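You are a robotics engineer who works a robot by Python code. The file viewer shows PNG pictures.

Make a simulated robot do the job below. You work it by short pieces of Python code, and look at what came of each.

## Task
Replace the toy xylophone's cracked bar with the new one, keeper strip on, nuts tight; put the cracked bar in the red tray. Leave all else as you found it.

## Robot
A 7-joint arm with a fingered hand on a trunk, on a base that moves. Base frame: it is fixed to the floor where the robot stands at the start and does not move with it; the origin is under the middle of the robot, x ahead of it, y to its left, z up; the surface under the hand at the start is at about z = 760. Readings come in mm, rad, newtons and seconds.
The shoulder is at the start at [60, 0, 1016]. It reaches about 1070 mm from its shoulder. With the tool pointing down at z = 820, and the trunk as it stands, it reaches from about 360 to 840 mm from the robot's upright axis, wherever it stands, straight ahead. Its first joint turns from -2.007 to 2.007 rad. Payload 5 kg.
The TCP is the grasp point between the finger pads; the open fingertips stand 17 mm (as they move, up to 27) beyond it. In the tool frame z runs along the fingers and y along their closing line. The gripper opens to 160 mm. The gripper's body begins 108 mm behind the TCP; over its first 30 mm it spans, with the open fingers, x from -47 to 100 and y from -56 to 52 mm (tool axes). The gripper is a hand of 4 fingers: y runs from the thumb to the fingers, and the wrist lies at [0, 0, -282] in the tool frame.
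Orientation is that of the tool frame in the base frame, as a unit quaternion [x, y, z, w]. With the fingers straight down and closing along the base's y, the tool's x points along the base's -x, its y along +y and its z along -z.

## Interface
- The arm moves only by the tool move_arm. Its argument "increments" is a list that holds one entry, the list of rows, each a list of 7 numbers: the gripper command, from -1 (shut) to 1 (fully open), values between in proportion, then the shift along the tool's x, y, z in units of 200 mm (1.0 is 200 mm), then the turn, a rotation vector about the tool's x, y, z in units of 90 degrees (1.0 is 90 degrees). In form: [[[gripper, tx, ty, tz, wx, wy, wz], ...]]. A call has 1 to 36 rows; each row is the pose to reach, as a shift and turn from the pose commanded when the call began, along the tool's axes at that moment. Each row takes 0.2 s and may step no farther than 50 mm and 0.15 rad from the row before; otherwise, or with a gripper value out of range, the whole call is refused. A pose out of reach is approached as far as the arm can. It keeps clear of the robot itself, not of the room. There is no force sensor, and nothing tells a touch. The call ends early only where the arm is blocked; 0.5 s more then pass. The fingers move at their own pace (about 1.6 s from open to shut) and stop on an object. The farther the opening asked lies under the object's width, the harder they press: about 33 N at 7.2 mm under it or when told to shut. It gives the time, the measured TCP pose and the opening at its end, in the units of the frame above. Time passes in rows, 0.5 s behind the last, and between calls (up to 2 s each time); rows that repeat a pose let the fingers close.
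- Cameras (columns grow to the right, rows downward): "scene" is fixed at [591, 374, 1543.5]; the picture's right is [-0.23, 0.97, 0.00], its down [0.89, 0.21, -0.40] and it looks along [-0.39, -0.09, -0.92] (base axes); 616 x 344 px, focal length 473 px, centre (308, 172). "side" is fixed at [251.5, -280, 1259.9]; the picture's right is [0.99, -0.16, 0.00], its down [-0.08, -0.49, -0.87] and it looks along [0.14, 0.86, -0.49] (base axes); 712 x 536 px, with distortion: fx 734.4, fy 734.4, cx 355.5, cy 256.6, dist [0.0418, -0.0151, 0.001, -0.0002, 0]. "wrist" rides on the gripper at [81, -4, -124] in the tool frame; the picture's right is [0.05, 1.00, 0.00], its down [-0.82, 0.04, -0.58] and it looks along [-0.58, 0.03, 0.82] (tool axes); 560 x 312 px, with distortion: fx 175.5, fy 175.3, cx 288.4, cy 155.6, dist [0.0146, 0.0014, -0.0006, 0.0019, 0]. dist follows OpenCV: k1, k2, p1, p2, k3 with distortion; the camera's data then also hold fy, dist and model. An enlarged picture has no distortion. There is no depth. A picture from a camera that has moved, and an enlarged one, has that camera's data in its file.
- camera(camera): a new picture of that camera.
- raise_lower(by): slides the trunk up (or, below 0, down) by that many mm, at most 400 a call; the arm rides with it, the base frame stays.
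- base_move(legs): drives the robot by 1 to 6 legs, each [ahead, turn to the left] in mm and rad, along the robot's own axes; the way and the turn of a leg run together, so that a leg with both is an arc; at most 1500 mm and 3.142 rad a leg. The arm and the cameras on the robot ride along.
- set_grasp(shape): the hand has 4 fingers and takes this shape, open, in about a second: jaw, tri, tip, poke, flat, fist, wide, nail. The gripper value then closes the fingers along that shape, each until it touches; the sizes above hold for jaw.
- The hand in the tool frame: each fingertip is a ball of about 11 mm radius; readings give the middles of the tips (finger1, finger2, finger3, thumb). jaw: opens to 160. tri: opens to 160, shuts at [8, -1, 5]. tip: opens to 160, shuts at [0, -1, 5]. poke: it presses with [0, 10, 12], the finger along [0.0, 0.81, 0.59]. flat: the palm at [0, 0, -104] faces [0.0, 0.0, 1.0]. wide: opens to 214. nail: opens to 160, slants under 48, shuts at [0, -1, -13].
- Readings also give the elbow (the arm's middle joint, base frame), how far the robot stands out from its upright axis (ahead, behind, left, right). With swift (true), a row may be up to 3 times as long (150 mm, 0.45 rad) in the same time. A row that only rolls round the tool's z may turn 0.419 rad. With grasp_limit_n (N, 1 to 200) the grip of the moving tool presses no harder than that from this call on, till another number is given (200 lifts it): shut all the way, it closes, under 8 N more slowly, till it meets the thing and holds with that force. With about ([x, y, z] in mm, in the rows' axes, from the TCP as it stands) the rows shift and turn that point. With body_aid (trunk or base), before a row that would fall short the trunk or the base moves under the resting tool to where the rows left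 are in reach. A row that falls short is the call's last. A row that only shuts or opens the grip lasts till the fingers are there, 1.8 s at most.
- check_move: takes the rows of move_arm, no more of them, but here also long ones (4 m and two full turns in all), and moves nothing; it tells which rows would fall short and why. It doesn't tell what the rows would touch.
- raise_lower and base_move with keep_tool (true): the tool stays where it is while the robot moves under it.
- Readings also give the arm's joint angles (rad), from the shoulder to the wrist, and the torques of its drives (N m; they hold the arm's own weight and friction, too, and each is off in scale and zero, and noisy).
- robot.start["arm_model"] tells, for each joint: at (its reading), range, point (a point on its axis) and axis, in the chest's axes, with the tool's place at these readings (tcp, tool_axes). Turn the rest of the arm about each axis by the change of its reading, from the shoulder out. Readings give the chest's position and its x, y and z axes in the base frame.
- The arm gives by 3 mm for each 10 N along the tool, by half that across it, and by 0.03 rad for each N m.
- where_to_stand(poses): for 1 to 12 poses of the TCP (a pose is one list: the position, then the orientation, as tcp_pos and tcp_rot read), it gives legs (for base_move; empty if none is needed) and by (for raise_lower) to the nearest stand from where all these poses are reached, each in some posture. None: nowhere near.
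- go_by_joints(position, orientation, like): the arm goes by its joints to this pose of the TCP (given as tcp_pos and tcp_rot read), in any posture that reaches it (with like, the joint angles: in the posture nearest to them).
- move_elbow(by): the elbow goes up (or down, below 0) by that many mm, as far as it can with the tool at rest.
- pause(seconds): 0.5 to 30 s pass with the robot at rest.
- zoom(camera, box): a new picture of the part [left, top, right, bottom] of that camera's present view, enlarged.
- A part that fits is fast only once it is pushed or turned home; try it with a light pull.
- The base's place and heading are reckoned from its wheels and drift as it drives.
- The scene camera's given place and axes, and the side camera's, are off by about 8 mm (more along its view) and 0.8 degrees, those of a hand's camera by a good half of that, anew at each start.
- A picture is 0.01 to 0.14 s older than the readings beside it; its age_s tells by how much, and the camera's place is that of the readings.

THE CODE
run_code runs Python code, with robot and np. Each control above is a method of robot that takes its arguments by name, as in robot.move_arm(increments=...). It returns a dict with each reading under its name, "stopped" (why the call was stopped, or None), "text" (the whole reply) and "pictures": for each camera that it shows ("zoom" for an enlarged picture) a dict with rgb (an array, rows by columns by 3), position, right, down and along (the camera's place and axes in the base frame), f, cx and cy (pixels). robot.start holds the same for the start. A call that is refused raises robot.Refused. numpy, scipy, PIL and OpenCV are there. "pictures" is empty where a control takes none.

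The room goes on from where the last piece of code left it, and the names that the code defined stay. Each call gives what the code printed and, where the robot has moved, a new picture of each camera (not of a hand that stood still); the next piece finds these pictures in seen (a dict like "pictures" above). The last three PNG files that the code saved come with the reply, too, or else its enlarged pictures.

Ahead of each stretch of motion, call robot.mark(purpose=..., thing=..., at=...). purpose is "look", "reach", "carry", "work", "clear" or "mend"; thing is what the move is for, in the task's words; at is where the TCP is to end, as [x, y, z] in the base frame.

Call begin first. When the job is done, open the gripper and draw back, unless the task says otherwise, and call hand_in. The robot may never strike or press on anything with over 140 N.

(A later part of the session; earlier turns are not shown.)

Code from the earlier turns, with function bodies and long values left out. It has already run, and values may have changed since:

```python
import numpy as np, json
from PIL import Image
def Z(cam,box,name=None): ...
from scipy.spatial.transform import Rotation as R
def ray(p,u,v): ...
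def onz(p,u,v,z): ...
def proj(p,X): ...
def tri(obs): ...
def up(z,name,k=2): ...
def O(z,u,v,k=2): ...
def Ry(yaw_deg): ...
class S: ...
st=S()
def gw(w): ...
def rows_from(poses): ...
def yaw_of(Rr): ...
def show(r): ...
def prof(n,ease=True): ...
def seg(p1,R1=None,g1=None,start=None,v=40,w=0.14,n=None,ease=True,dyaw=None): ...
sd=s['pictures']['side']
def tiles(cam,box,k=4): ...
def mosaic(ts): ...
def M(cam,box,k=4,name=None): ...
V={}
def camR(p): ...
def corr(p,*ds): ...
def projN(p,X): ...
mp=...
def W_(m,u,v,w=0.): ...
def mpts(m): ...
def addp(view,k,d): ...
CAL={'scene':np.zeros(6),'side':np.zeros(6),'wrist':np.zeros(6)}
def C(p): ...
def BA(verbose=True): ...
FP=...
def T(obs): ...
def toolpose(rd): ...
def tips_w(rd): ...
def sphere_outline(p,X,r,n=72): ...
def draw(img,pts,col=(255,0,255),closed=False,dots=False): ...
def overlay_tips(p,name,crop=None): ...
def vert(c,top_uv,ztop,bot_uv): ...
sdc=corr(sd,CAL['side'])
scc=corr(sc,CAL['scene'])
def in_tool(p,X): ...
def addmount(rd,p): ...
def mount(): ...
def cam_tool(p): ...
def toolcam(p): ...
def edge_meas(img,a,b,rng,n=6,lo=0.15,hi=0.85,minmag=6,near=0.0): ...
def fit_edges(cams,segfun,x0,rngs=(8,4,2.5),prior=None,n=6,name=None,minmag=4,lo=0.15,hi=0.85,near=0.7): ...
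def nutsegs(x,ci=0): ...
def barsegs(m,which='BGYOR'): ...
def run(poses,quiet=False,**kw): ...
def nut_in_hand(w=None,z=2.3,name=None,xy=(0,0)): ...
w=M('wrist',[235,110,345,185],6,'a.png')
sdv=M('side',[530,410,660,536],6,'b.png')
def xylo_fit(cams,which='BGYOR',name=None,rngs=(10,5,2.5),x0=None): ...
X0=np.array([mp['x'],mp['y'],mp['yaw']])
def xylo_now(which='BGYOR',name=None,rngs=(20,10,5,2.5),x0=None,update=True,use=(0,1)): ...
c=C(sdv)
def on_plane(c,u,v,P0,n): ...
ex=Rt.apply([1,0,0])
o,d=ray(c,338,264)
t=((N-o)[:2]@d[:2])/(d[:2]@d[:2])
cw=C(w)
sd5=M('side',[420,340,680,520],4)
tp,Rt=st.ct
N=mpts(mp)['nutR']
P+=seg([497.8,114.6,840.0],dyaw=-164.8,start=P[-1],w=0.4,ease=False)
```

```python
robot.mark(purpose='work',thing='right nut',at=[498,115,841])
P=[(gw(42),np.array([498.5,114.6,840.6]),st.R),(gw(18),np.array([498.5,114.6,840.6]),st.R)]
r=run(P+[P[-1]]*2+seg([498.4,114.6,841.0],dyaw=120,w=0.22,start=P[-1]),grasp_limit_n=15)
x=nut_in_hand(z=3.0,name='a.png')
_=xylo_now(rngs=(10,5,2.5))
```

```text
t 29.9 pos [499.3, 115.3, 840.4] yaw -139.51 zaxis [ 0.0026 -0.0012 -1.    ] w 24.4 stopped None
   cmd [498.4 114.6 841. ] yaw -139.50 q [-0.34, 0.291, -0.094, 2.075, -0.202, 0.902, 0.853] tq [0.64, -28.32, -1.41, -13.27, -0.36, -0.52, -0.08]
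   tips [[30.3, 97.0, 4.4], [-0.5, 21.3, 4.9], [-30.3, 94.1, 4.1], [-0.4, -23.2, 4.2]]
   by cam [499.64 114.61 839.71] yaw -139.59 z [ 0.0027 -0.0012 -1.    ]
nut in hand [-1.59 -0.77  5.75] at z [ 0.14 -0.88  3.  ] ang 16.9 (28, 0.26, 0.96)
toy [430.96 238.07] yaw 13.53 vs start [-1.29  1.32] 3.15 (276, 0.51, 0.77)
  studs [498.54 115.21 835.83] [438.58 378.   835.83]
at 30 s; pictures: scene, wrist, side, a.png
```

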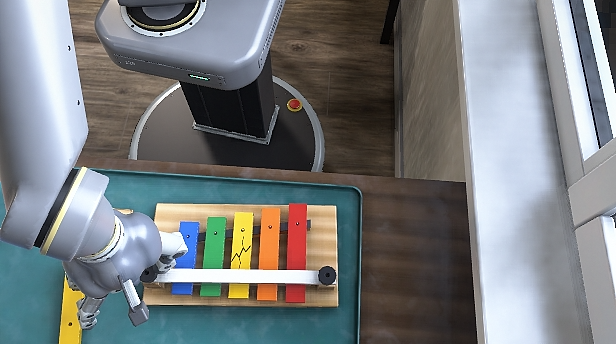

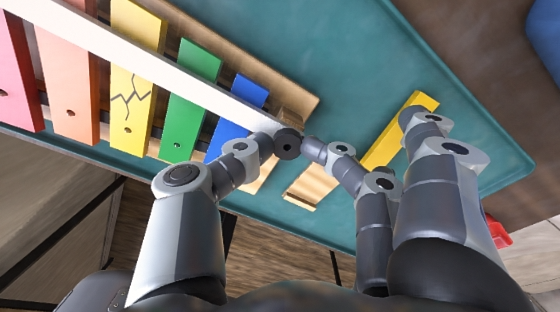

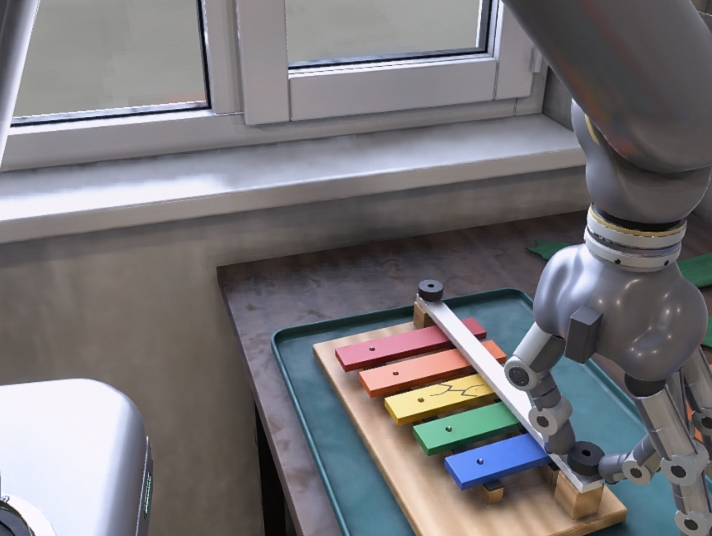

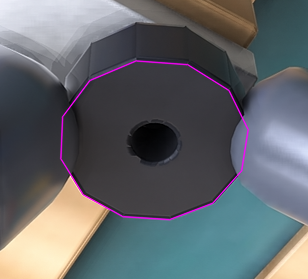

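```python
r=run(seg([498.4,114.8,842.0],dyaw=210,w=0.25))
x=nut_in_hand(z=3.0,name='a.png')
_=xylo_now(rngs=(10,5,2.5))
sdv=M('side',[530,410,660,536],6,'b.png')
```

```text
t 34.1 pos [498.3, 115.2, 842.3] yaw 70.53 zaxis [ 0.  0. -1.] w 24.5 stopped None
   cmd [498.4 114.8 842. ] yaw 70.50 q [0.227, 0.333, 0.548, 2.073, -0.485, 0.929, -2.58] tq [-0.48, -26.95, 3.63, -13.23, 0.47, 0.12, -0.08]
   tips [[30.0, 94.2, 4.8], [0.0, 21.0, 5.6], [-30.3, 94.1, 4.1], [0.1, -23.1, 3.4]]
   by cam [497.15 114.89 841.59] yaw 70.51 z [-0.0026  0.0007 -1.    ]
nut in hand [-1.94 -0.09  6.65] at z [ 0.36 -0.26  3.  ] ang 16.9 (29, 0.25, 1.0)
toy [430.8  237.88] yaw 13.48 vs start [-1.45  1.13] 3.10 (278, 0.49, 0.77)
  studs [498.28 114.96 835.83] [438.54 377.8  835.83]
at 35 s; pictures: scene, wrist, side, a.png, b.png
```

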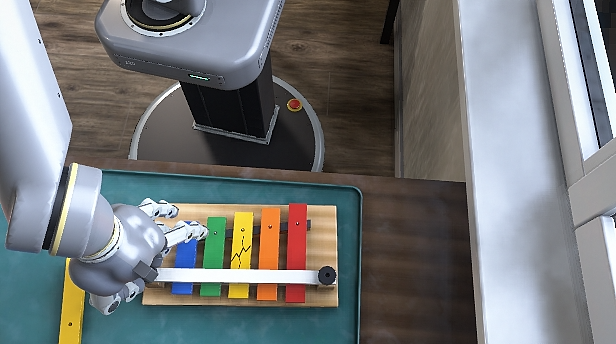

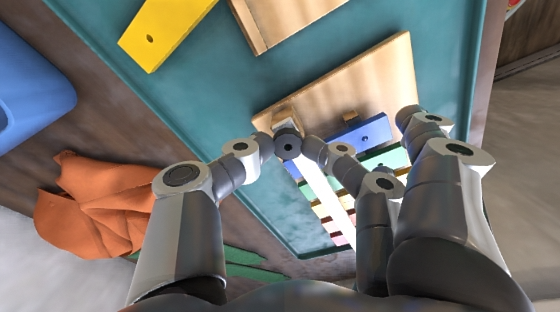

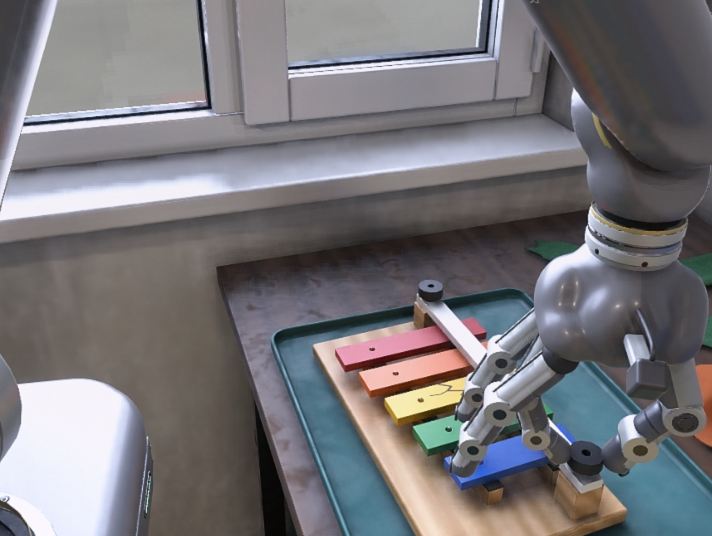

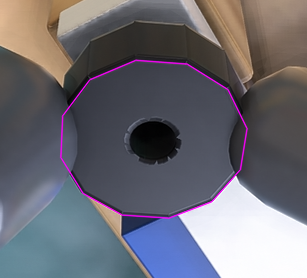

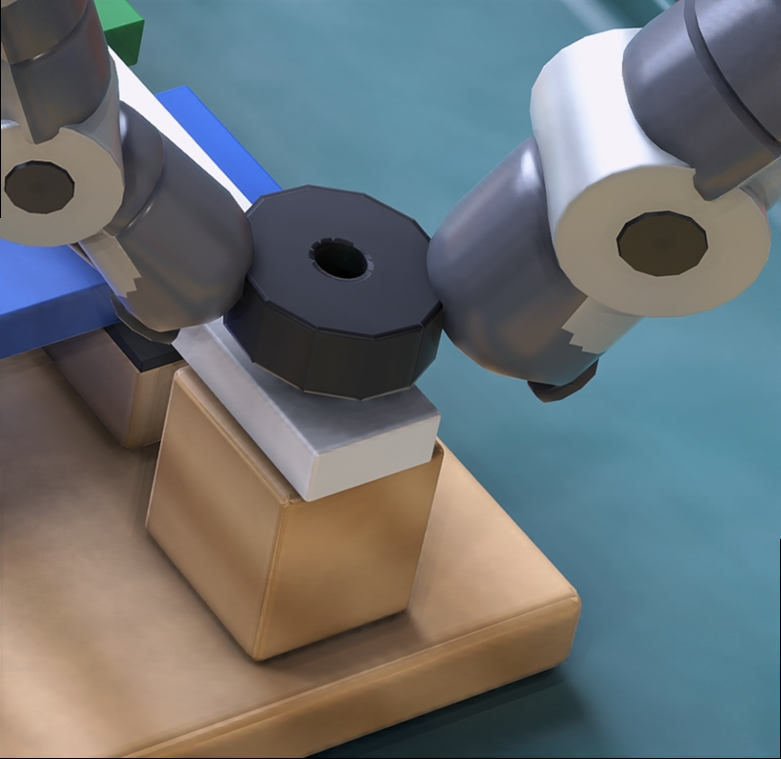

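```python
def nut_height(which='R',name=None,guess=None,view=None):
    # nut top relative to the toy, from the side camera: slide the 12-gon along the stud's axis
    P=mpts(mp); N=P['nut'+which]
    if view is None:
        uv=proj(corr(sd,CAL['side']),N); view=M('side',[uv[0]-55,uv[1]-45,uv[0]+55,uv[1]+50],6)
    c=C(view); best=None
    def sf(x,ci):
        e=np.array([np.cos(mp['yaw']),np.sin(mp['yaw']),0]); return nutsegs([N[0]+x[2]*e[0],N[1]+x[2]*e[1],x[0],x[1]])
    for a0 in (0,10,20):
        x,q=fit_edges([c],sf,[guess,np.radians(a0),0],n=3,rngs=(8,4,2),lo=0.25,hi=0.75,prior=[50,50,2],minmag=2)
        if best is None or q[2]*q[0]>best[1][2]*best[1][0]: best=(x,q)
    x,q=fit_edges([c],sf,best[0],n=3,rngs=(2,),lo=0.25,hi=0.75,name=name,prior=[50,50,2],minmag=2)
    print('nut',which,'top z %.2f'%x[0],'vertex ang %.1f'%(np.degrees(x[1])%30),'du %.2f'%x[2],q)
    return x,view
nut_height('R',guess=838,view=sdv)
c=C('zc2'); N0=onz(c,662/2,307/2,835.9); o,d=ray(c,660/2,314/2); t=((N0-o)[:2]@d[:2])/(d[:2]@d[:2]); print('stud top L',o+t*d)
def back(xy,z,dy,wopen=40):
    P=[(gw(wopen),st.p,st.R)]
    zm=max(z,st.p[2])+0.5
    P+=seg([xy[0],xy[1],zm],dyaw=dy/2,start=P[-1],w=0.4,ease=False)
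    P+=seg([xy[0],xy[1],z],dyaw=dy/2,start=P[-1],w=0.4,ease=False)
    return run(P,quiet=True)
def turn(xy,z1,dy,lim=15,w=0.25,quiet=False):
    P=[(gw(18),st.p,st.R)]
    return run(P+seg([xy[0],xy[1],z1],dyaw=dy,w=w,start=P[-1]),grasp_limit_n=lim,quiet=quiet)
back((498.7,114.7),841.0,-330); nut_in_hand(z=2.0)
turn((498.4,114.8),843.0,330); nut_in_hand(z=2.5)
_=xylo_now(rngs=(10,5,2.5)); x,v=nut_height('R',guess=839,name='a.png'); Image.fromarray(v['rgb']).save('b.png')
```

```text
nut R top z 837.92 vertex ang 24.5 du 0.11 (29, 0.22, 1.0)
stud top L [447.6441983  375.96958559 830.38509312]
nut in hand [-3.35 -0.09  8.8 ] at z [ 0.94 -0.39  2.  ] ang 16.7 (36, 0.06, 1.0)
t 46.1 pos [498.0, 116.0, 842.3] yaw 70.78 zaxis [-0.0044 -0.0007 -1.    ] w 24.3 stopped None
   cmd [498.4 114.8 843. ] yaw 70.50 q [0.227, 0.335, 0.552, 2.068, -0.49, 0.939, -2.583] tq [-0.23, -27.38, 2.94, -13.79, 0.07, -0.04, -0.06]
   tips [[30.2, 107.7, -2.1], [-0.2, 21.5, 6.5], [-29.8, 95.3, 4.0], [-0.4, -23.3, 2.5]]
   by cam [498.78 115.36 842.74] yaw 70.76 z [-0.0034 -0.0024 -1.    ]
nut in hand [-1.57 -0.86  6.26] at z [ 0.8  -1.01  2.5 ] ang 17.5 (28, 0.23, 1.0)
toy [431.09 238.01] yaw 13.62 vs start [-1.16  1.26] 3.23 (264, 0.49, 0.82)
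  studs [498.86 115.26 835.83] [438.5  377.96 835.83]
nut R top z 838.80 vertex ang 24.4 du 0.11 (29, 0.25, 1.0)
at 46 s; pictures: scene, wrist, side, a.png, b.png
```

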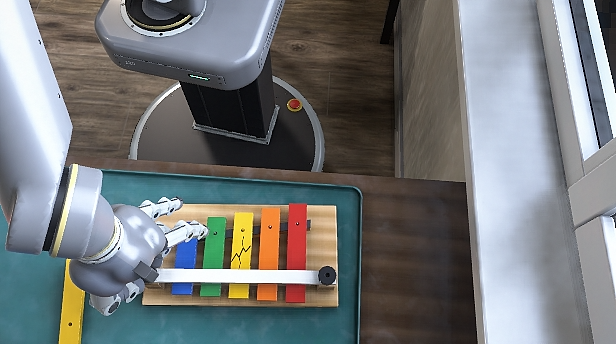

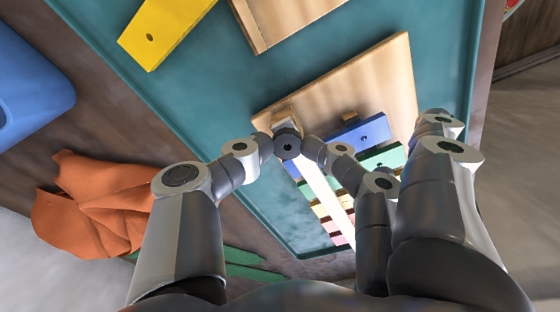

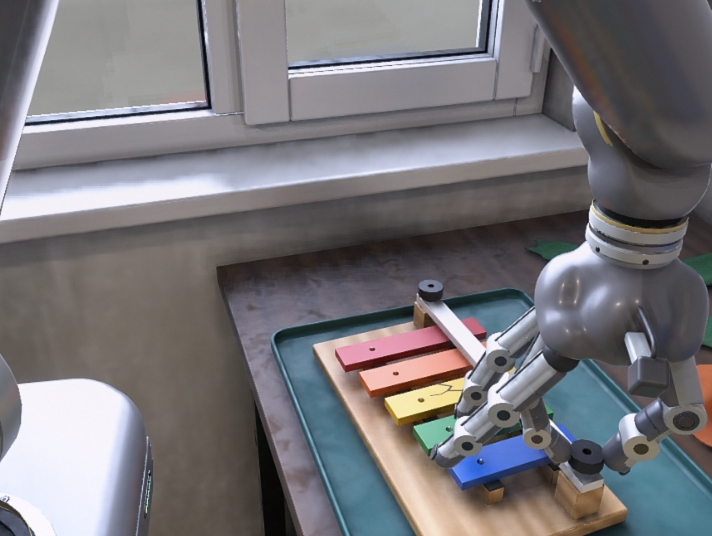

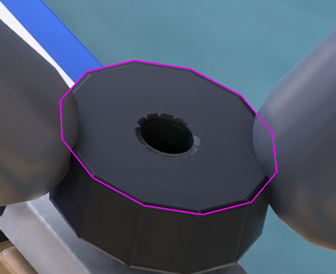

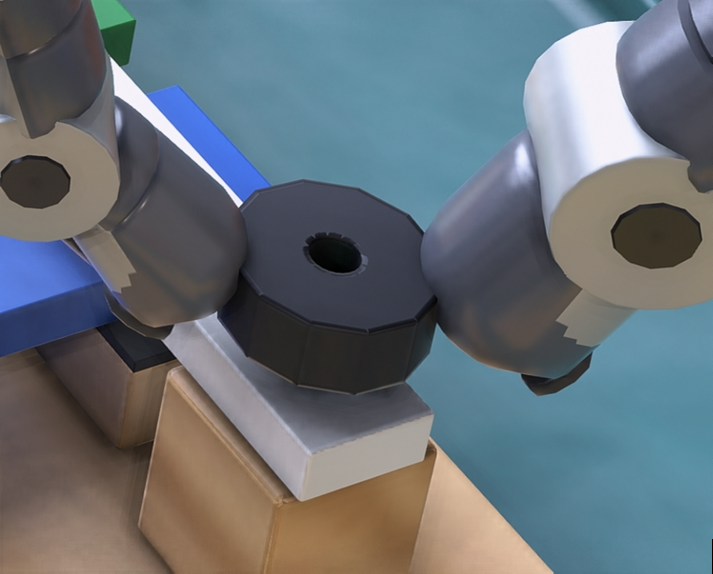

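```python
ztop=838.8; strokesR=3
def stroke_off(which,xy0,xy1,ztop,dy=330):
    back(xy0,ztop+2.6,-dy); x0=nut_in_hand(z=2.0)
    r=turn(xy1,ztop+2.6+dy/360+1.5,dy,quiet=True); print('   end',r['tcp_pos'],st.ct[0].round(1),r['gripper_width'],r['joint torques'][-1],r['joint angles'][-1]); x1=nut_in_hand(z=2.5)
    _=xylo_now(rngs=(10,5,2.5)); x,v=nut_height(which,guess=ztop+1.5); Image.fromarray(v['rgb']).save('b.png')
    return x[0],r['gripper_width']
for i in range(2):
    z1,wd=stroke_off('R',(498.7,114.7),(498.4,114.8),ztop); strokesR+=1
    rise=z1-ztop; ztop=z1; print('RISE',round(rise,2))
    if abs(rise-0.92)>0.4 or wd<23.5: break
```

```text
nut in hand [-2.09 -0.98  7.31] at z [ 1.25 -1.18  2.  ] ang 18.2 (36, 0.45, 1.0)
   end [497.4, 115.6, 842.5] [498.  113.9 844. ] 23.3 -0.01 -2.581
nut in hand [-1.27 -1.05  6.55] at z [ 1.26 -1.21  2.5 ] ang 17.5 (29, 0.24, 1.0)
toy [430.47 237.89] yaw 13.40 vs start [-1.78  1.14] 3.02 (269, 0.54, 0.79)
  studs [497.78 114.89 835.83] [438.4  377.81 835.83]
nut R top z 839.78 vertex ang 23.1 du 0.12 (29, 0.18, 1.0)
RISE 0.98
at 58 s; pictures: scene, wrist, side, b.png
```

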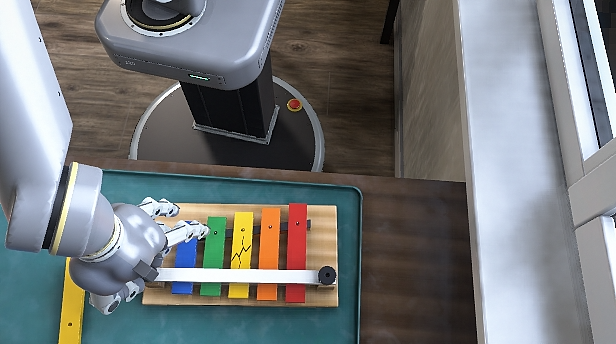

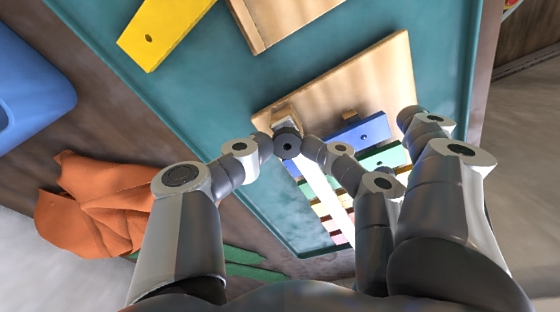

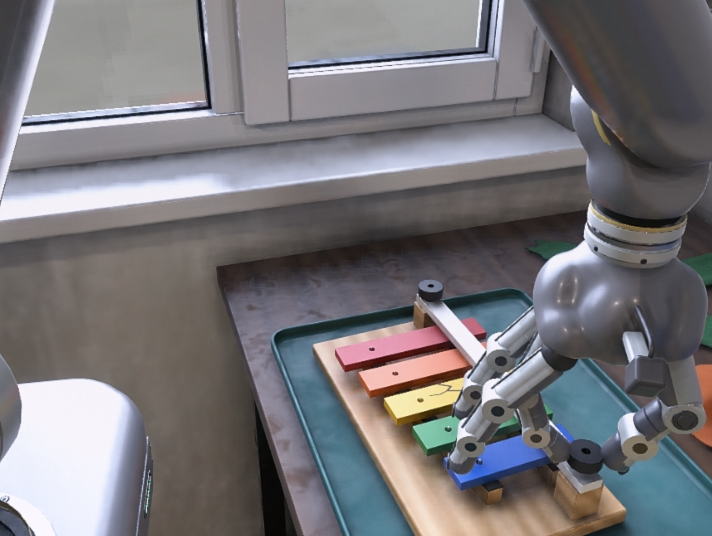

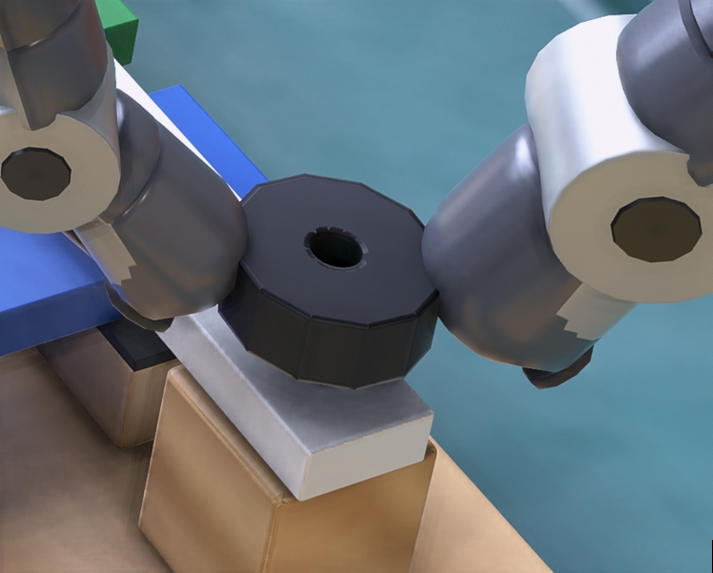

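```python
def stroke_off(which,xy0,xy1,ztop,dy=330):
    back(xy0,ztop+1.8,-dy); x0=nut_in_hand(z=1.0)
    r=turn(xy1,ztop+1.8+dy/360+1.2,dy,quiet=True); print('   end',r['tcp_pos'],st.ct[0].round(1),r['gripper_width'],r['joint torques'][-1],r['joint angles'][-1]); x1=nut_in_hand(z=2.5)
    _=xylo_now(rngs=(10,5,2.5)); x,v=nut_height(which,guess=ztop+1.5); Image.fromarray(v['rgb']).save('b.png')
    return x[0],r['gripper_width']
for i in range(2):
    z1,wd=stroke_off('R',(498.8,114.7),(498.4,114.8),ztop); strokesR+=1
    rise=z1-ztop; ztop=z1; print('RISE',round(rise,2))
    if abs(rise-0.92)>0.4 or wd<22.5: break
```

```text
nut in hand [-1.89  0.68  6.69] at z [1.7  0.39 1.  ] ang 15.3 (36, 0.33, 1.0)
   end [497.8, 115.1, 843.8] [498.2 114.4 844.6] 22.6 -0.01 -2.581
nut in hand [ 0.3  -0.43  2.47] at z [ 0.28 -0.43  2.5 ] ang 15.5 (29, 0.3, 1.0)
toy [430.63 237.98] yaw 13.51 vs start [-1.63  1.23] 3.13 (269, 0.51, 0.83)
  studs [498.17 115.1  835.83] [438.3  377.91 835.83]
nut R top z 841.63 vertex ang 23.3 du -0.61 (29, 0.37, 1.0)
RISE 1.85
at 69 s; pictures: scene, wrist, side, b.png
```

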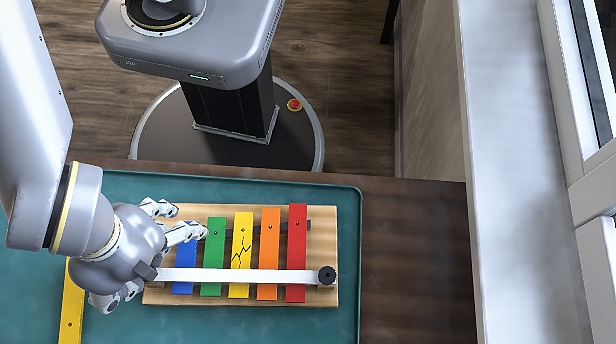

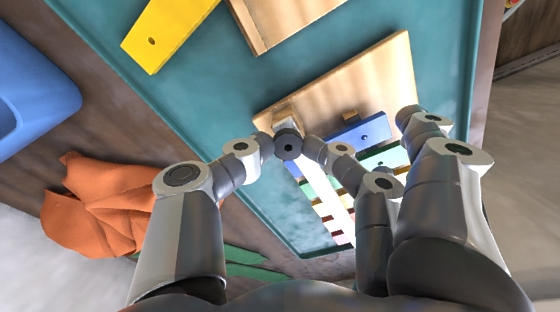

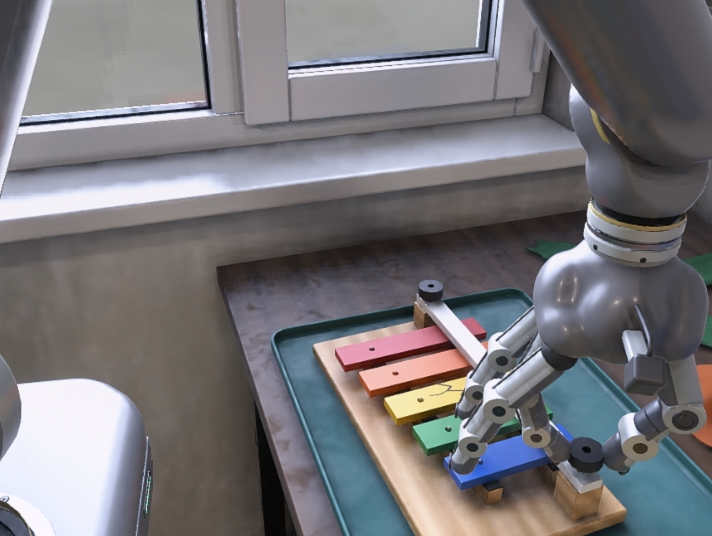

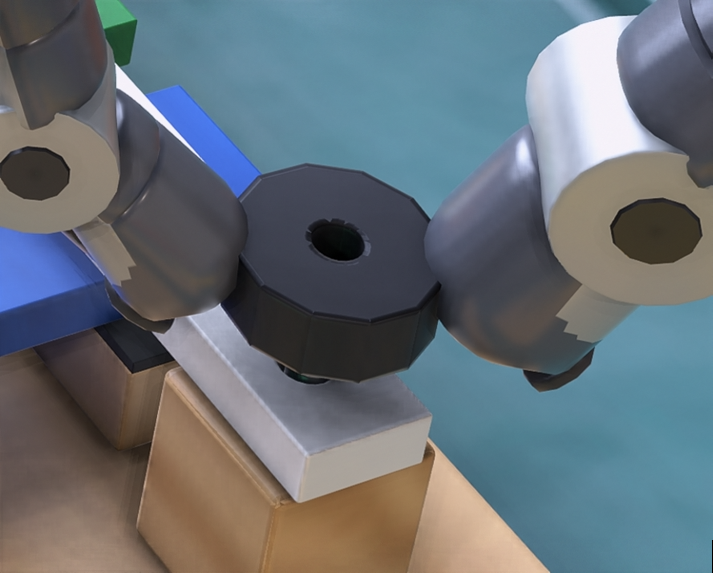

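```python
robot.mark(purpose='carry',thing='right nut',at=[560,170,780])
r=run(seg([498.4,114.8,851],v=3,ease=False))
w=M('wrist',[235,110,345,185],6,'a.png')
sdv=M('side',[530,400,660,536],6,'b.png')
_=xylo_now(rngs=(10,5,2.5))
```

```text
t 71.0 pos [498.4, 115.6, 850.1] yaw 70.30 zaxis [ 0.0007 -0.0044 -1.    ] w 22.6 stopped None
   cmd [498.4 114.8 851. ] yaw 70.50 q [0.227, 0.316, 0.552, 2.068, -0.483, 0.951, -2.588] tq [-0.68, -25.21, 2.23, -12.17, 0.06, 0.04, -0.01]
   tips [[30.4, 94.2, 4.8], [-0.7, 20.2, 6.2], [-30.2, 95.1, 5.1], [-0.3, -23.6, 1.6]]
   by cam [498.2  115.43 851.03] yaw 70.35 z [ 0.0013 -0.0038 -1.    ]
toy [430.63 237.96] yaw 13.47 vs start [-1.63  1.21] 3.09 (264, 0.5, 0.77)
  studs [498.09 115.04 835.83] [438.39 377.89 835.83]
at 71 s; pictures: scene, wrist, side, a.png, b.png
```

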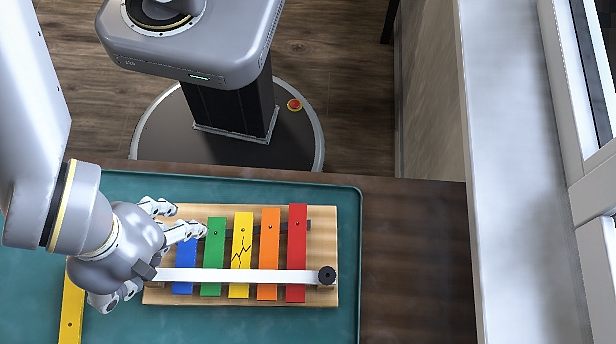

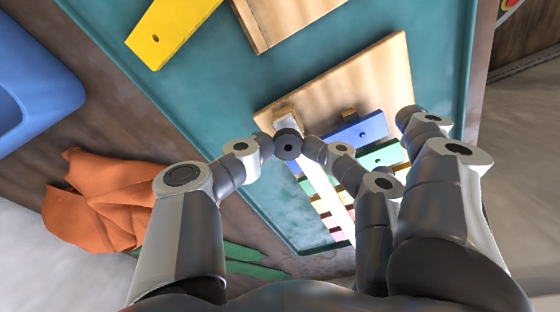

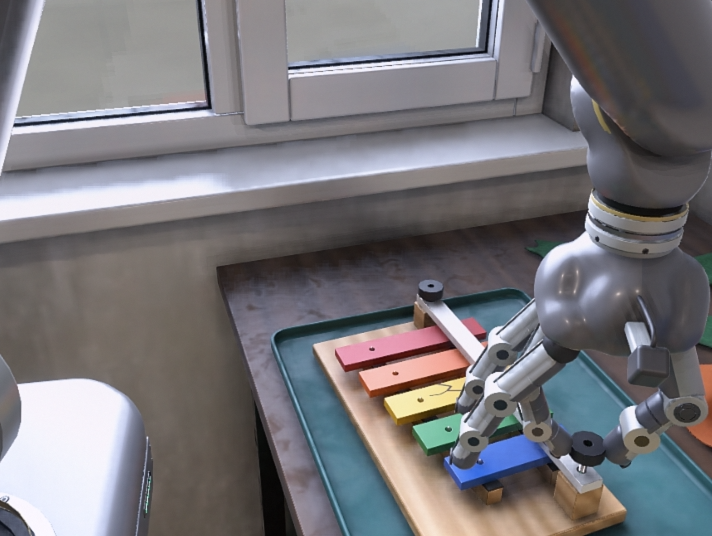

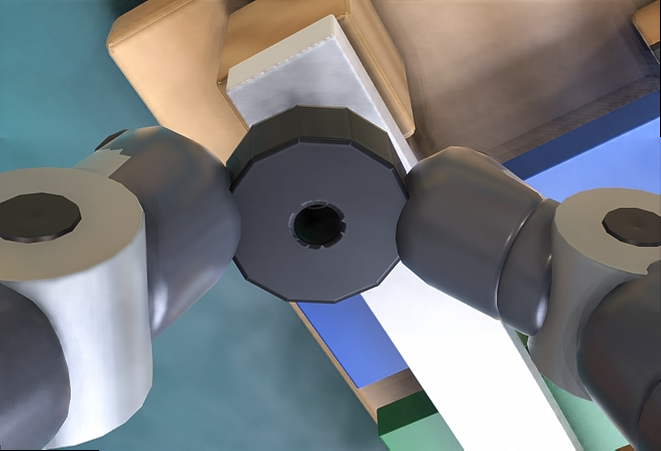

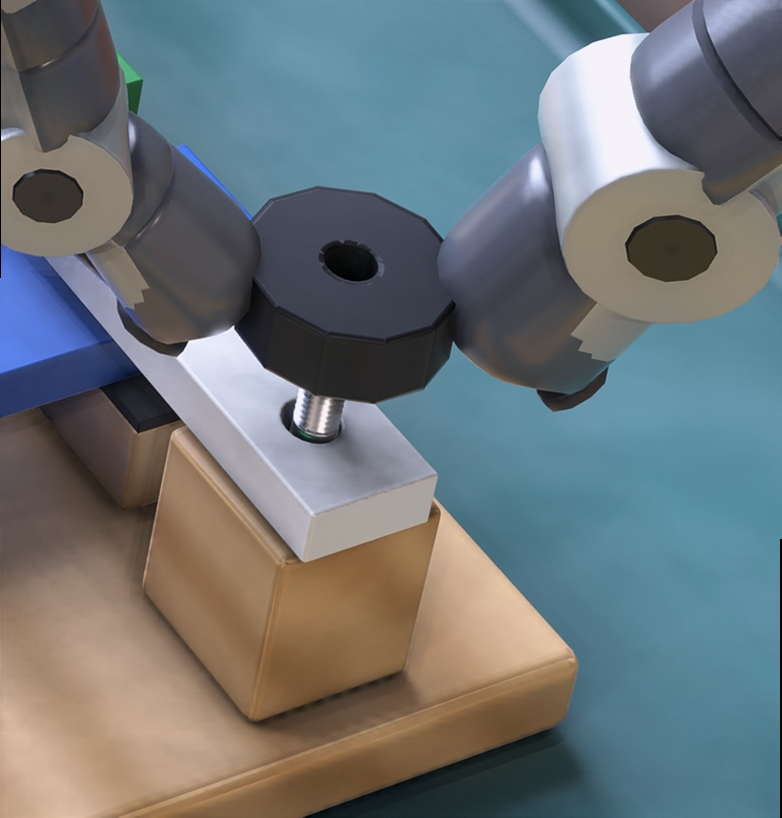

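```python
def nut6(cams,X,a0s=(0,10,20),name=None,tilt=(0,0)):
    best=None
    for a0 in a0s:
        x,q=fit_edges(cams,nutsegs,[*X,np.radians(a0),*tilt],n=3,rngs=(10,6,3,2),lo=0.25,hi=0.75,prior=[5,5,5,5,.3,.3],minmag=2)
        if best is None or q[2]*q[0]>best[1][2]*best[1][0]: best=(x,q)
    x,q=fit_edges(cams,nutsegs,best[0],n=3,rngs=(2,),lo=0.25,hi=0.75,prior=[5,5,5,5,.3,.3],name=name,minmag=2)
    print('nut',x[:3].round(2),'ang %.1f'%(np.degrees(x[3])%30),'tilt',np.degrees(x[4:]).round(1),q); return x
X,e=tri([(C(sdv),352,261),(C(w),318,225)]); print(X,e)
x=nut6([C(sdv),C(w)],X,name='a.png')
x=nut6([C(sdv)],X)
x=nut6([toolcam(w)],onz(toolcam(w),318,225,2.5))
for k in ('new_fLb','new_fL','rest_fL','rest_nL','board_fR'): print(k,T(FP[k]))
c=C('zs1'); print(vert(c,(1114/2,900/2),778.9,(1093/2,1010/2)))
m0=dict(mp); m0.update(x=X0[0],y=X0[1],yaw=X0[2])
print(W_(m0,122,-85),W_(m0,122,85),W_(m0,122,0))
```

```text
[498.3 115.  848.1] [0.1, 0.1]
nut [498.61 115.72 847.5 ] ang 23.8 tilt [-0.2 -1.6] (61, 0.26, 1.0)
nut [500.73 119.84 843.44] ang 23.3 tilt [-0.1 -3.1] (29, 0.17, 0.97)
nut [-1.86 -0.19  5.95] ang 16.5 tilt [ 1.6 -2.6] (33, 0.2, 0.94)
new_fLb (array([618. ,  31.5, 764. ]), [0.1, 0.9, 0.9])
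new_fL (array([618.6,  31.4, 772.2]), [0.5, 0.8, 0.3])
rest_fL (array([511.2,  48.3, 769. ]), [0.5, 0.2, 0.4])
rest_nL (array([393.8,  25.8, 766.2]), [0.5, 0.6, 1.0])
board_fR (array([532.6,  98.8, 779.1]), [0.5, 0.5, 0.6, 0.7])
(array([532.6,  99. , 778.9]), 13.58)
[567.57532995 175.13258009 806.63828767] [536.93368737 342.34827834 806.63828767] [552.25450866 258.74042921 806.63828767]
at 71 s; pictures: a.png
```

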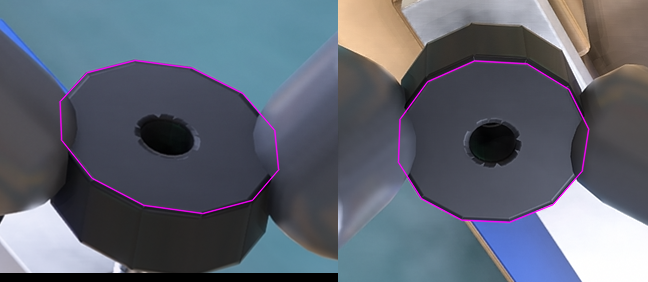

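```python
def uv_of(X,m=m0):
    c,s_=np.cos(m['yaw']),np.sin(m['yaw']); d=np.array(X)[:2]-[m['x'],m['y']]; return np.array([c*d[0]+s_*d[1],-s_*d[0]+c*d[1]]).round(1)
for z in (764,770,776,782):
    print(z,'w3 outer',[uv_of(onz(C('w3'),u,v,z)) for u,v in[(84,5),(116,650)]],'w1 outer',[uv_of(onz(C('w1'),u,v,z)) for u,v in[(930,738),(697,1190)]],'side outer',[uv_of(onz(sdc,u,v,z)) for u,v in[(527,293),(711,477)]])
print('w3 inner',[uv_of(onz(C('w3'),u,v,764.5)) for u,v in[(122,5),(143,620)]])
M('side',[480,270,712,500],3,'a.png');
```

```text
764 w3 outer [array([ 179.3, -174.1]), array([180.7,  -1.3])] w1 outer [array([182.2, -75.8]), array([ 180.3, -303.6])] side outer [array([189.3, 189.3]), array([ 186.1, -130. ])]
770 w3 outer [array([ 176.1, -175.1]), array([177.5,  -6.9])] w1 outer [array([178.9, -73.7]), array([ 177. , -297.2])] side outer [array([183.7, 181.1]), array([ 180.6, -134.3])]
776 w3 outer [array([ 173., -176.]), array([174.3, -12.6])] w1 outer [array([175.6, -71.6]), array([ 173.8, -290.8])] side outer [array([178.1, 173. ]), array([ 175. , -138.5])]
782 w3 outer [array([ 169.9, -177. ]), array([171.2, -18.2])] w1 outer [array([172.3, -69.4]), array([ 170.5, -284.4])] side outer [array([172.5, 164.9]), array([ 169.4, -142.8])]
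w3 inner [array([ 171.6, -176.6]), array([172.2, -16.2])]
at 71 s; pictures: a.png
```

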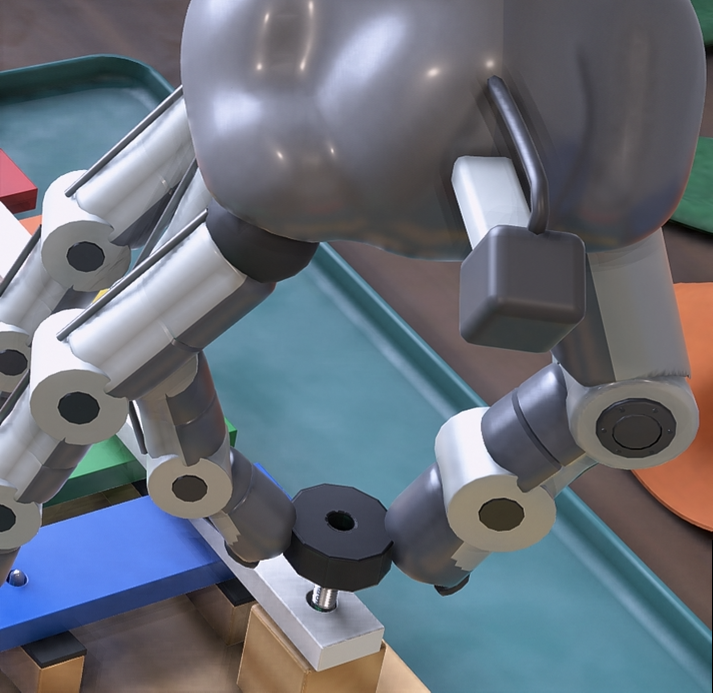

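```python
from scipy.interpolate import PchipInterpolator
def path(wps,v=35,w=0.135,slow_end=None,start=None):
    # wps: list of (pos, dyaw from start [deg], g or None); smooth path through them
    g0,p0,Ra=start if start is not None else (st.g,st.p,st.R)
    K=[np.r_[p0,0,g0]]
    for p,dy,g in wps: K.append(np.r_[p,np.radians(dy),K[-1][4] if g is None else g])
    K=np.array(K); cost=lambda D:np.maximum(np.linalg.norm(D[:,:3],axis=1)/v,np.abs(D[:,3])/w)
    t=np.r_[0,np.cumsum(np.maximum(cost(np.diff(K,axis=0)),1e-3)**0.7)]
    tt=np.linspace(0,t[-1],2000); Q=PchipInterpolator(t,K)(tt)
    c=cost(np.diff(Q,axis=0)); sN=np.r_[0,np.cumsum(c)]
    ramp=np.clip(np.sqrt(np.minimum(sN+0.06,sN[-1]-sN+(0.06 if slow_end is None else slow_end))/1.0),0.05,1)
    T_=np.r_[0,np.cumsum(c/ramp[1:])]; n=int(np.ceil(T_[-1]))
    out=[]
    for u in np.arange(1,n+1)/n*T_[-1]:
        q=np.array([np.interp(u,T_,Q[:,k]) for k in range(5)])
        out.append((float(q[4]),q[:3],R.from_rotvec([0,0,q[3]])*Ra))
    return out
NP_R=W_(m0,121,-85)[:2]
robot.mark(purpose='carry',thing='right nut',at=[*NP_R.round(),783])
P=path([([500,116,864],-3,None),([545,158,862],-42,None),([*NP_R,830],-59.7,None),([*NP_R,783.3],-59.7,None)],v=25,slow_end=0.01)
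print(len(P)); r=run(P)
w=M('wrist',[215,100,365,200],6,'a.png')
sdv=M('side',[580,400,712,536],5,'b.png')
```

```text
12
t 73.9 pos [565.9, 175.2, 783.6] yaw 11.02 zaxis [ 0.0026 -0.0058 -1.    ] w 22.6 stopped None
   cmd [566.6 175.  783.3] yaw 10.80 q [-0.079, 0.578, 0.323, 1.833, -0.494, 0.899, -1.461] tq [-0.15, -35.79, 2.95, -12.04, 0.19, -0.14, -0.01]
   tips [[30.4, 94.2, 4.8], [-0.7, 20.2, 6.2], [-30.2, 95.1, 5.1], [-0.3, -23.6, 1.6]]
   by cam [566.39 175.12 782.39] yaw 10.99 z [ 0.0021 -0.0039 -1.    ]
at 74 s; pictures: scene, wrist, side, a.png, b.png
```

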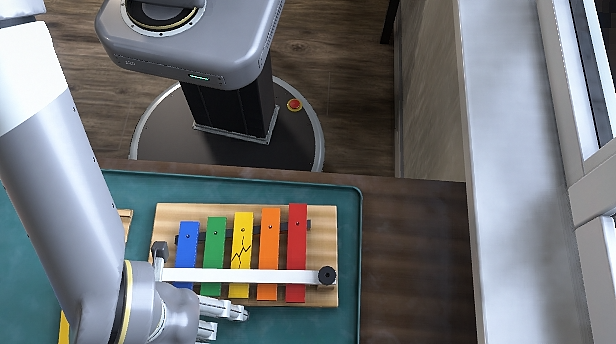

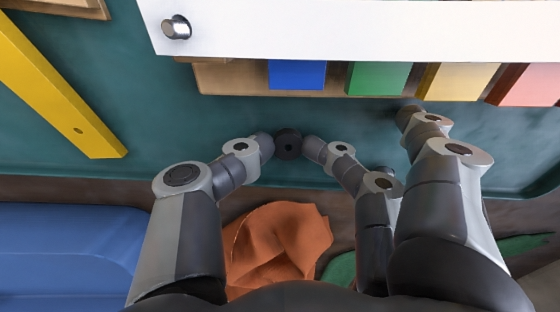

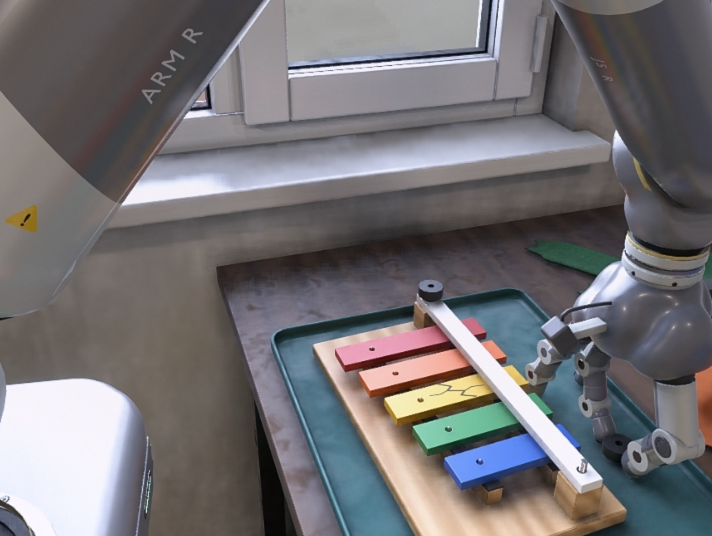

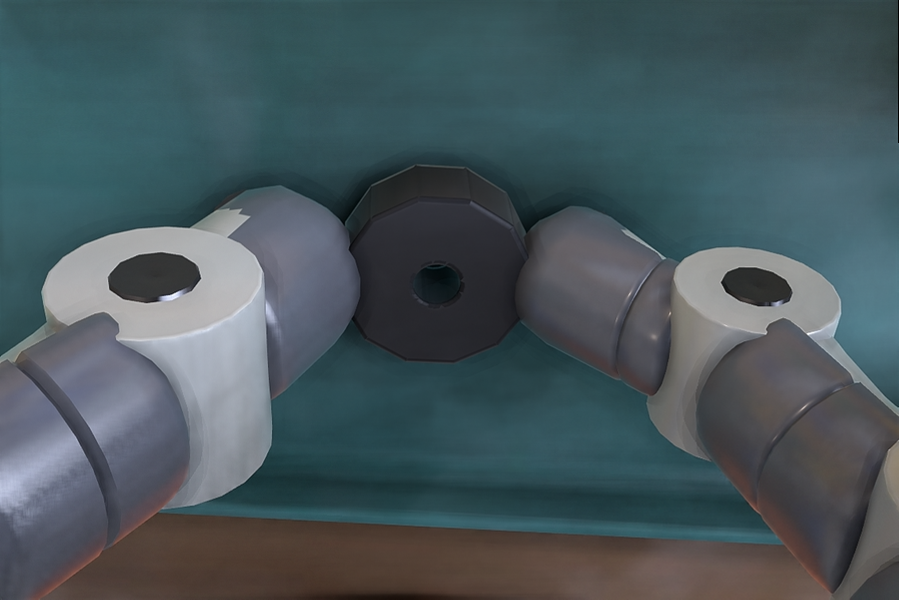

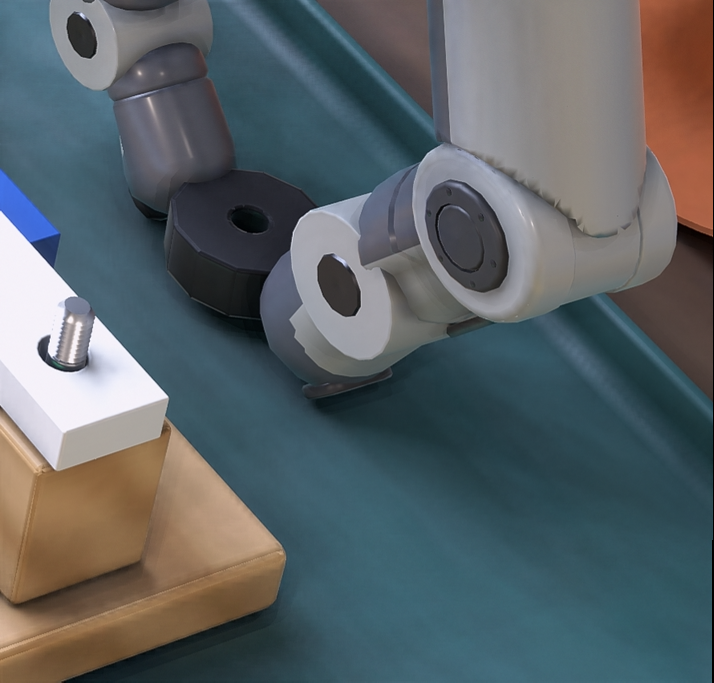

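```python
_=xylo_now(rngs=(10,5,2.5))
sdL=M('side',[395,265,475,335],6); scL=M('scene',[300,250,355,300],6)
N=mpts(mp)['nutL']
xL=nut6([C(sdL),C(scL)],N,name='a.png')
xL0=nut6([C('sd0'),C('sc0')],mpts(m0)['nutL']); print(mpts(m0)['nutL'])
xR0=nut6([C('sd0'),C('sc0')],mpts(m0)['nutR']); print(mpts(m0)['nutR'])
V['sdR1']=M('side',[540,435,630,520],6,'b.png'); 
```

```text
toy [430.62 238.05] yaw 13.47 vs start [-1.63  1.3 ] 3.08 (286, 0.51, 0.77)
  studs [498.07 115.12 835.83] [438.4  377.98 835.83]
nut [437.69 377.93 835.5 ] ang 12.5 tilt [-1.5  0.8] (72, 0.27, 0.93)
nut [447.68 376.15 835.53] ang 9.0 tilt [-1.6  0.5] (72, 0.23, 0.99)
[447.54590854 376.0556459  835.82888437]
nut [492.98 110.36 836.08] ang 10.0 tilt [-1.5  0. ] (72, 0.41, 0.99)
[492.99022175 110.37151265 835.82888437]
at 74 s; pictures: a.png, b.png
```

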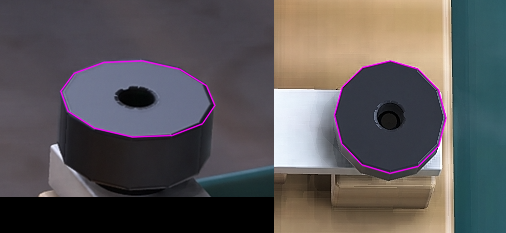

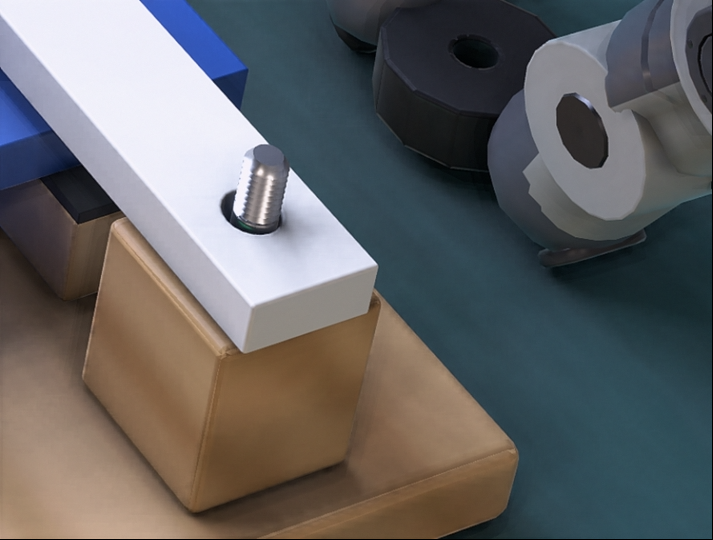

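```python
robot.mark(purpose='clear',thing='right nut',at=[565,180,850])
P=[(gw(40),st.p+[0,0,0.3],st.R)]
r=run([(gw(40),st.p,st.R)],quiet=True)
robot.mark(purpose='reach',thing='left nut',at=[438,378,838])
P=path([([566.6,175,835],0,None),([545,215,872],-30,None),([455,355,876],-118,gw(44)),([438,378,858],-133.3,gw(44))],v=35)
print(len(P)); r=run(P)
w=M('wrist',[215,90,365,190],6,'a.png')
tp,Rt=st.ct; print(Rt.inv().apply(xL[:3]-tp))
x=nut_in_hand(w,z=22.5,name='b.png')
V['sdN1']=M('side',[570,400,680,490],6,'c.png')
```

```text
20
t 80.0 pos [437.6, 378.0, 857.9] yaw -122.61 zaxis [ 0.0037 -0.0025 -1.    ] w 44.0 stopped None
   cmd [438. 378. 858.] yaw -122.50 q [-0.78, 0.435, 0.014, 1.798, -0.298, 1.063, 1.082] tq [0.07, -32.24, -0.05, -13.48, 0.03, -0.18, -0.07]
   tips [[30.1, 124.5, -15.7], [-0.1, 33.4, 6.0], [-29.9, 125.3, -15.0], [0.3, -33.7, 4.6]]
   by cam [437.19 378.31 857.99] yaw -122.46 z [ 0.0047 -0.001  -1.    ]
[-0.08666912  0.5304276  22.48974842]
nut in hand [ 1.22  1.1  21.45] at z [ 0.65  1.15 22.5 ] ang 14.8 (36, 0.24, 0.97)
at 80 s; pictures: scene, wrist, side, a.png, b.png, c.png
```

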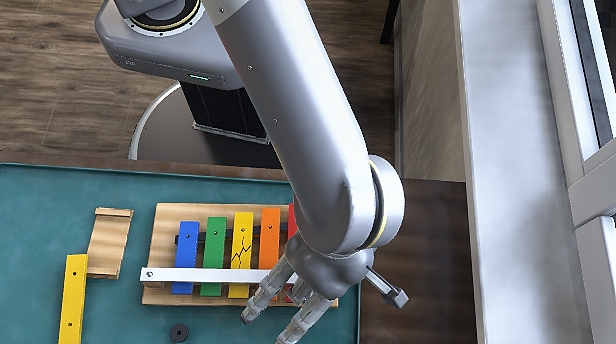

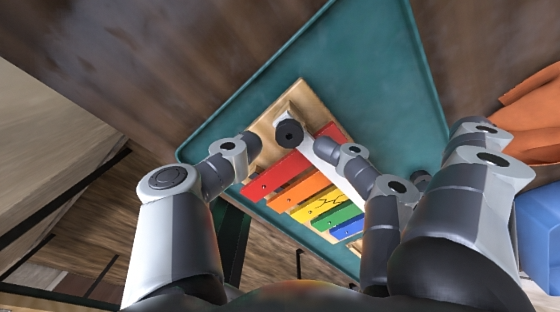

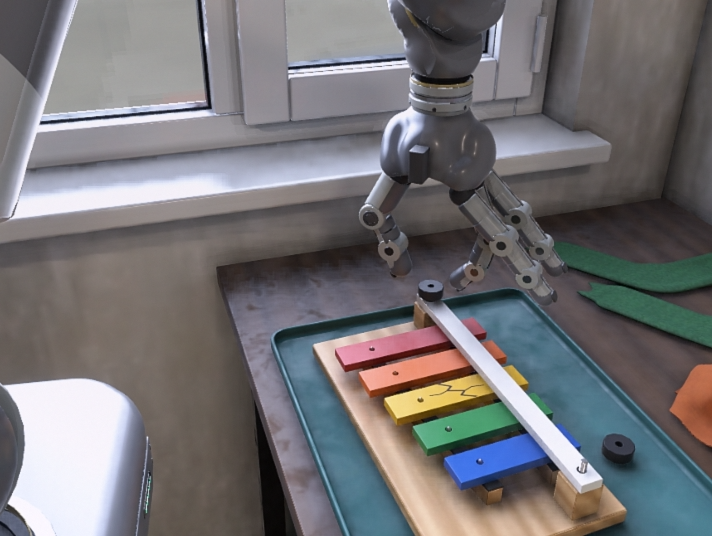

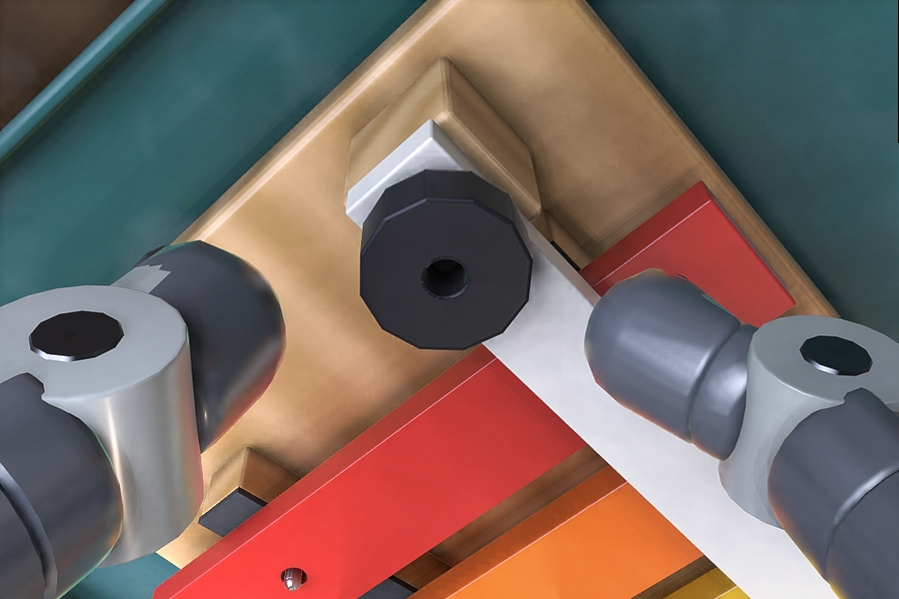

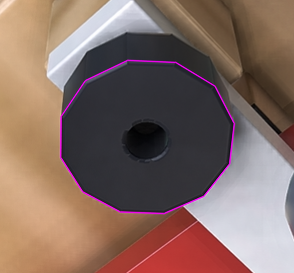

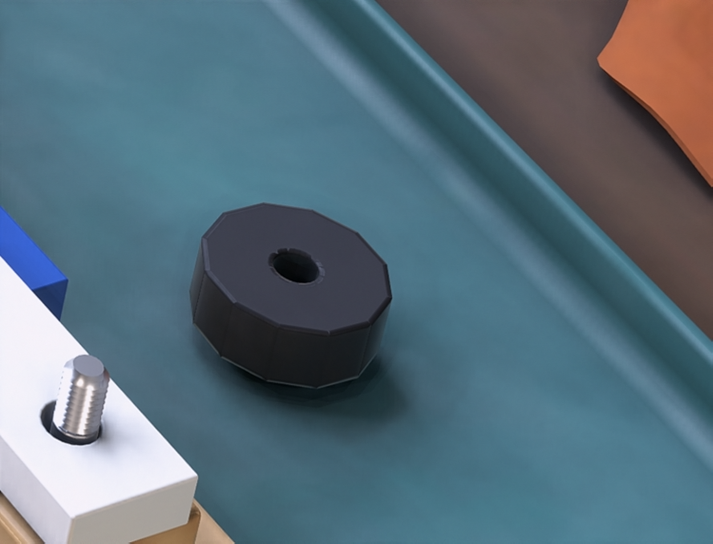

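```python
r=run(seg([438.7,378.0,838.2],v=10),quiet=True); print(r['tcp_pos'],st.ct[0])
x=nut_in_hand(z=2.7)
robot.mark(purpose='work',thing='left nut',at=[438,378,839])
r=turn((438.5,378.0),838.5,50,lim=25,w=0.1)
x=nut_in_hand(z=2.7,name='a.png')
_=xylo_now(rngs=(10,5,2.5),use=(0,))
x,v=nut_height('L',guess=835.7); Image.fromarray(v['rgb']).save('b.png')
```

```text
[438.1, 379.2, 839.2] [438.11713228 378.22992031 838.69691921]
nut in hand [0.46 0.03 2.53] at z [0.35 0.04 2.7 ] ang 15.2 (36, 0.21, 0.94)
t 84.2 pos [438.6, 378.9, 837.7] yaw -72.43 zaxis [ 0.0004 -0.0028 -1.    ] w 24.2 stopped None
   cmd [438.5 378.  838.5] yaw -72.50 q [-0.632, 0.475, 0.194, 1.805, -0.394, 1.021, 0.304] tq [-0.06, -33.35, 1.88, -13.57, 0.05, -0.33, -0.05]
   tips [[30.0, 95.5, 4.5], [0.0, 20.5, 5.7], [-30.4, 94.4, 4.9], [0.0, -23.7, 2.5]]
   by cam [437.52 377.53 837.86] yaw -72.50 z [ 0.0021 -0.0039 -1.    ]
nut in hand [ 0.23 -0.52  1.74] at z [-0.38 -0.48  2.7 ] ang 14.6 (28, 0.24, 1.0)
toy [430.49 238.1 ] yaw 13.53 vs start [-1.76  1.35] 3.14 (145, 0.54, 0.81)
  studs [498.07 115.24 835.83] [438.12 378.03 835.83]
nut L top z 836.03 vertex ang 7.3 du -1.25 (28, 0.56, 0.86)
at 84 s; pictures: scene, wrist, side, a.png, b.png
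```

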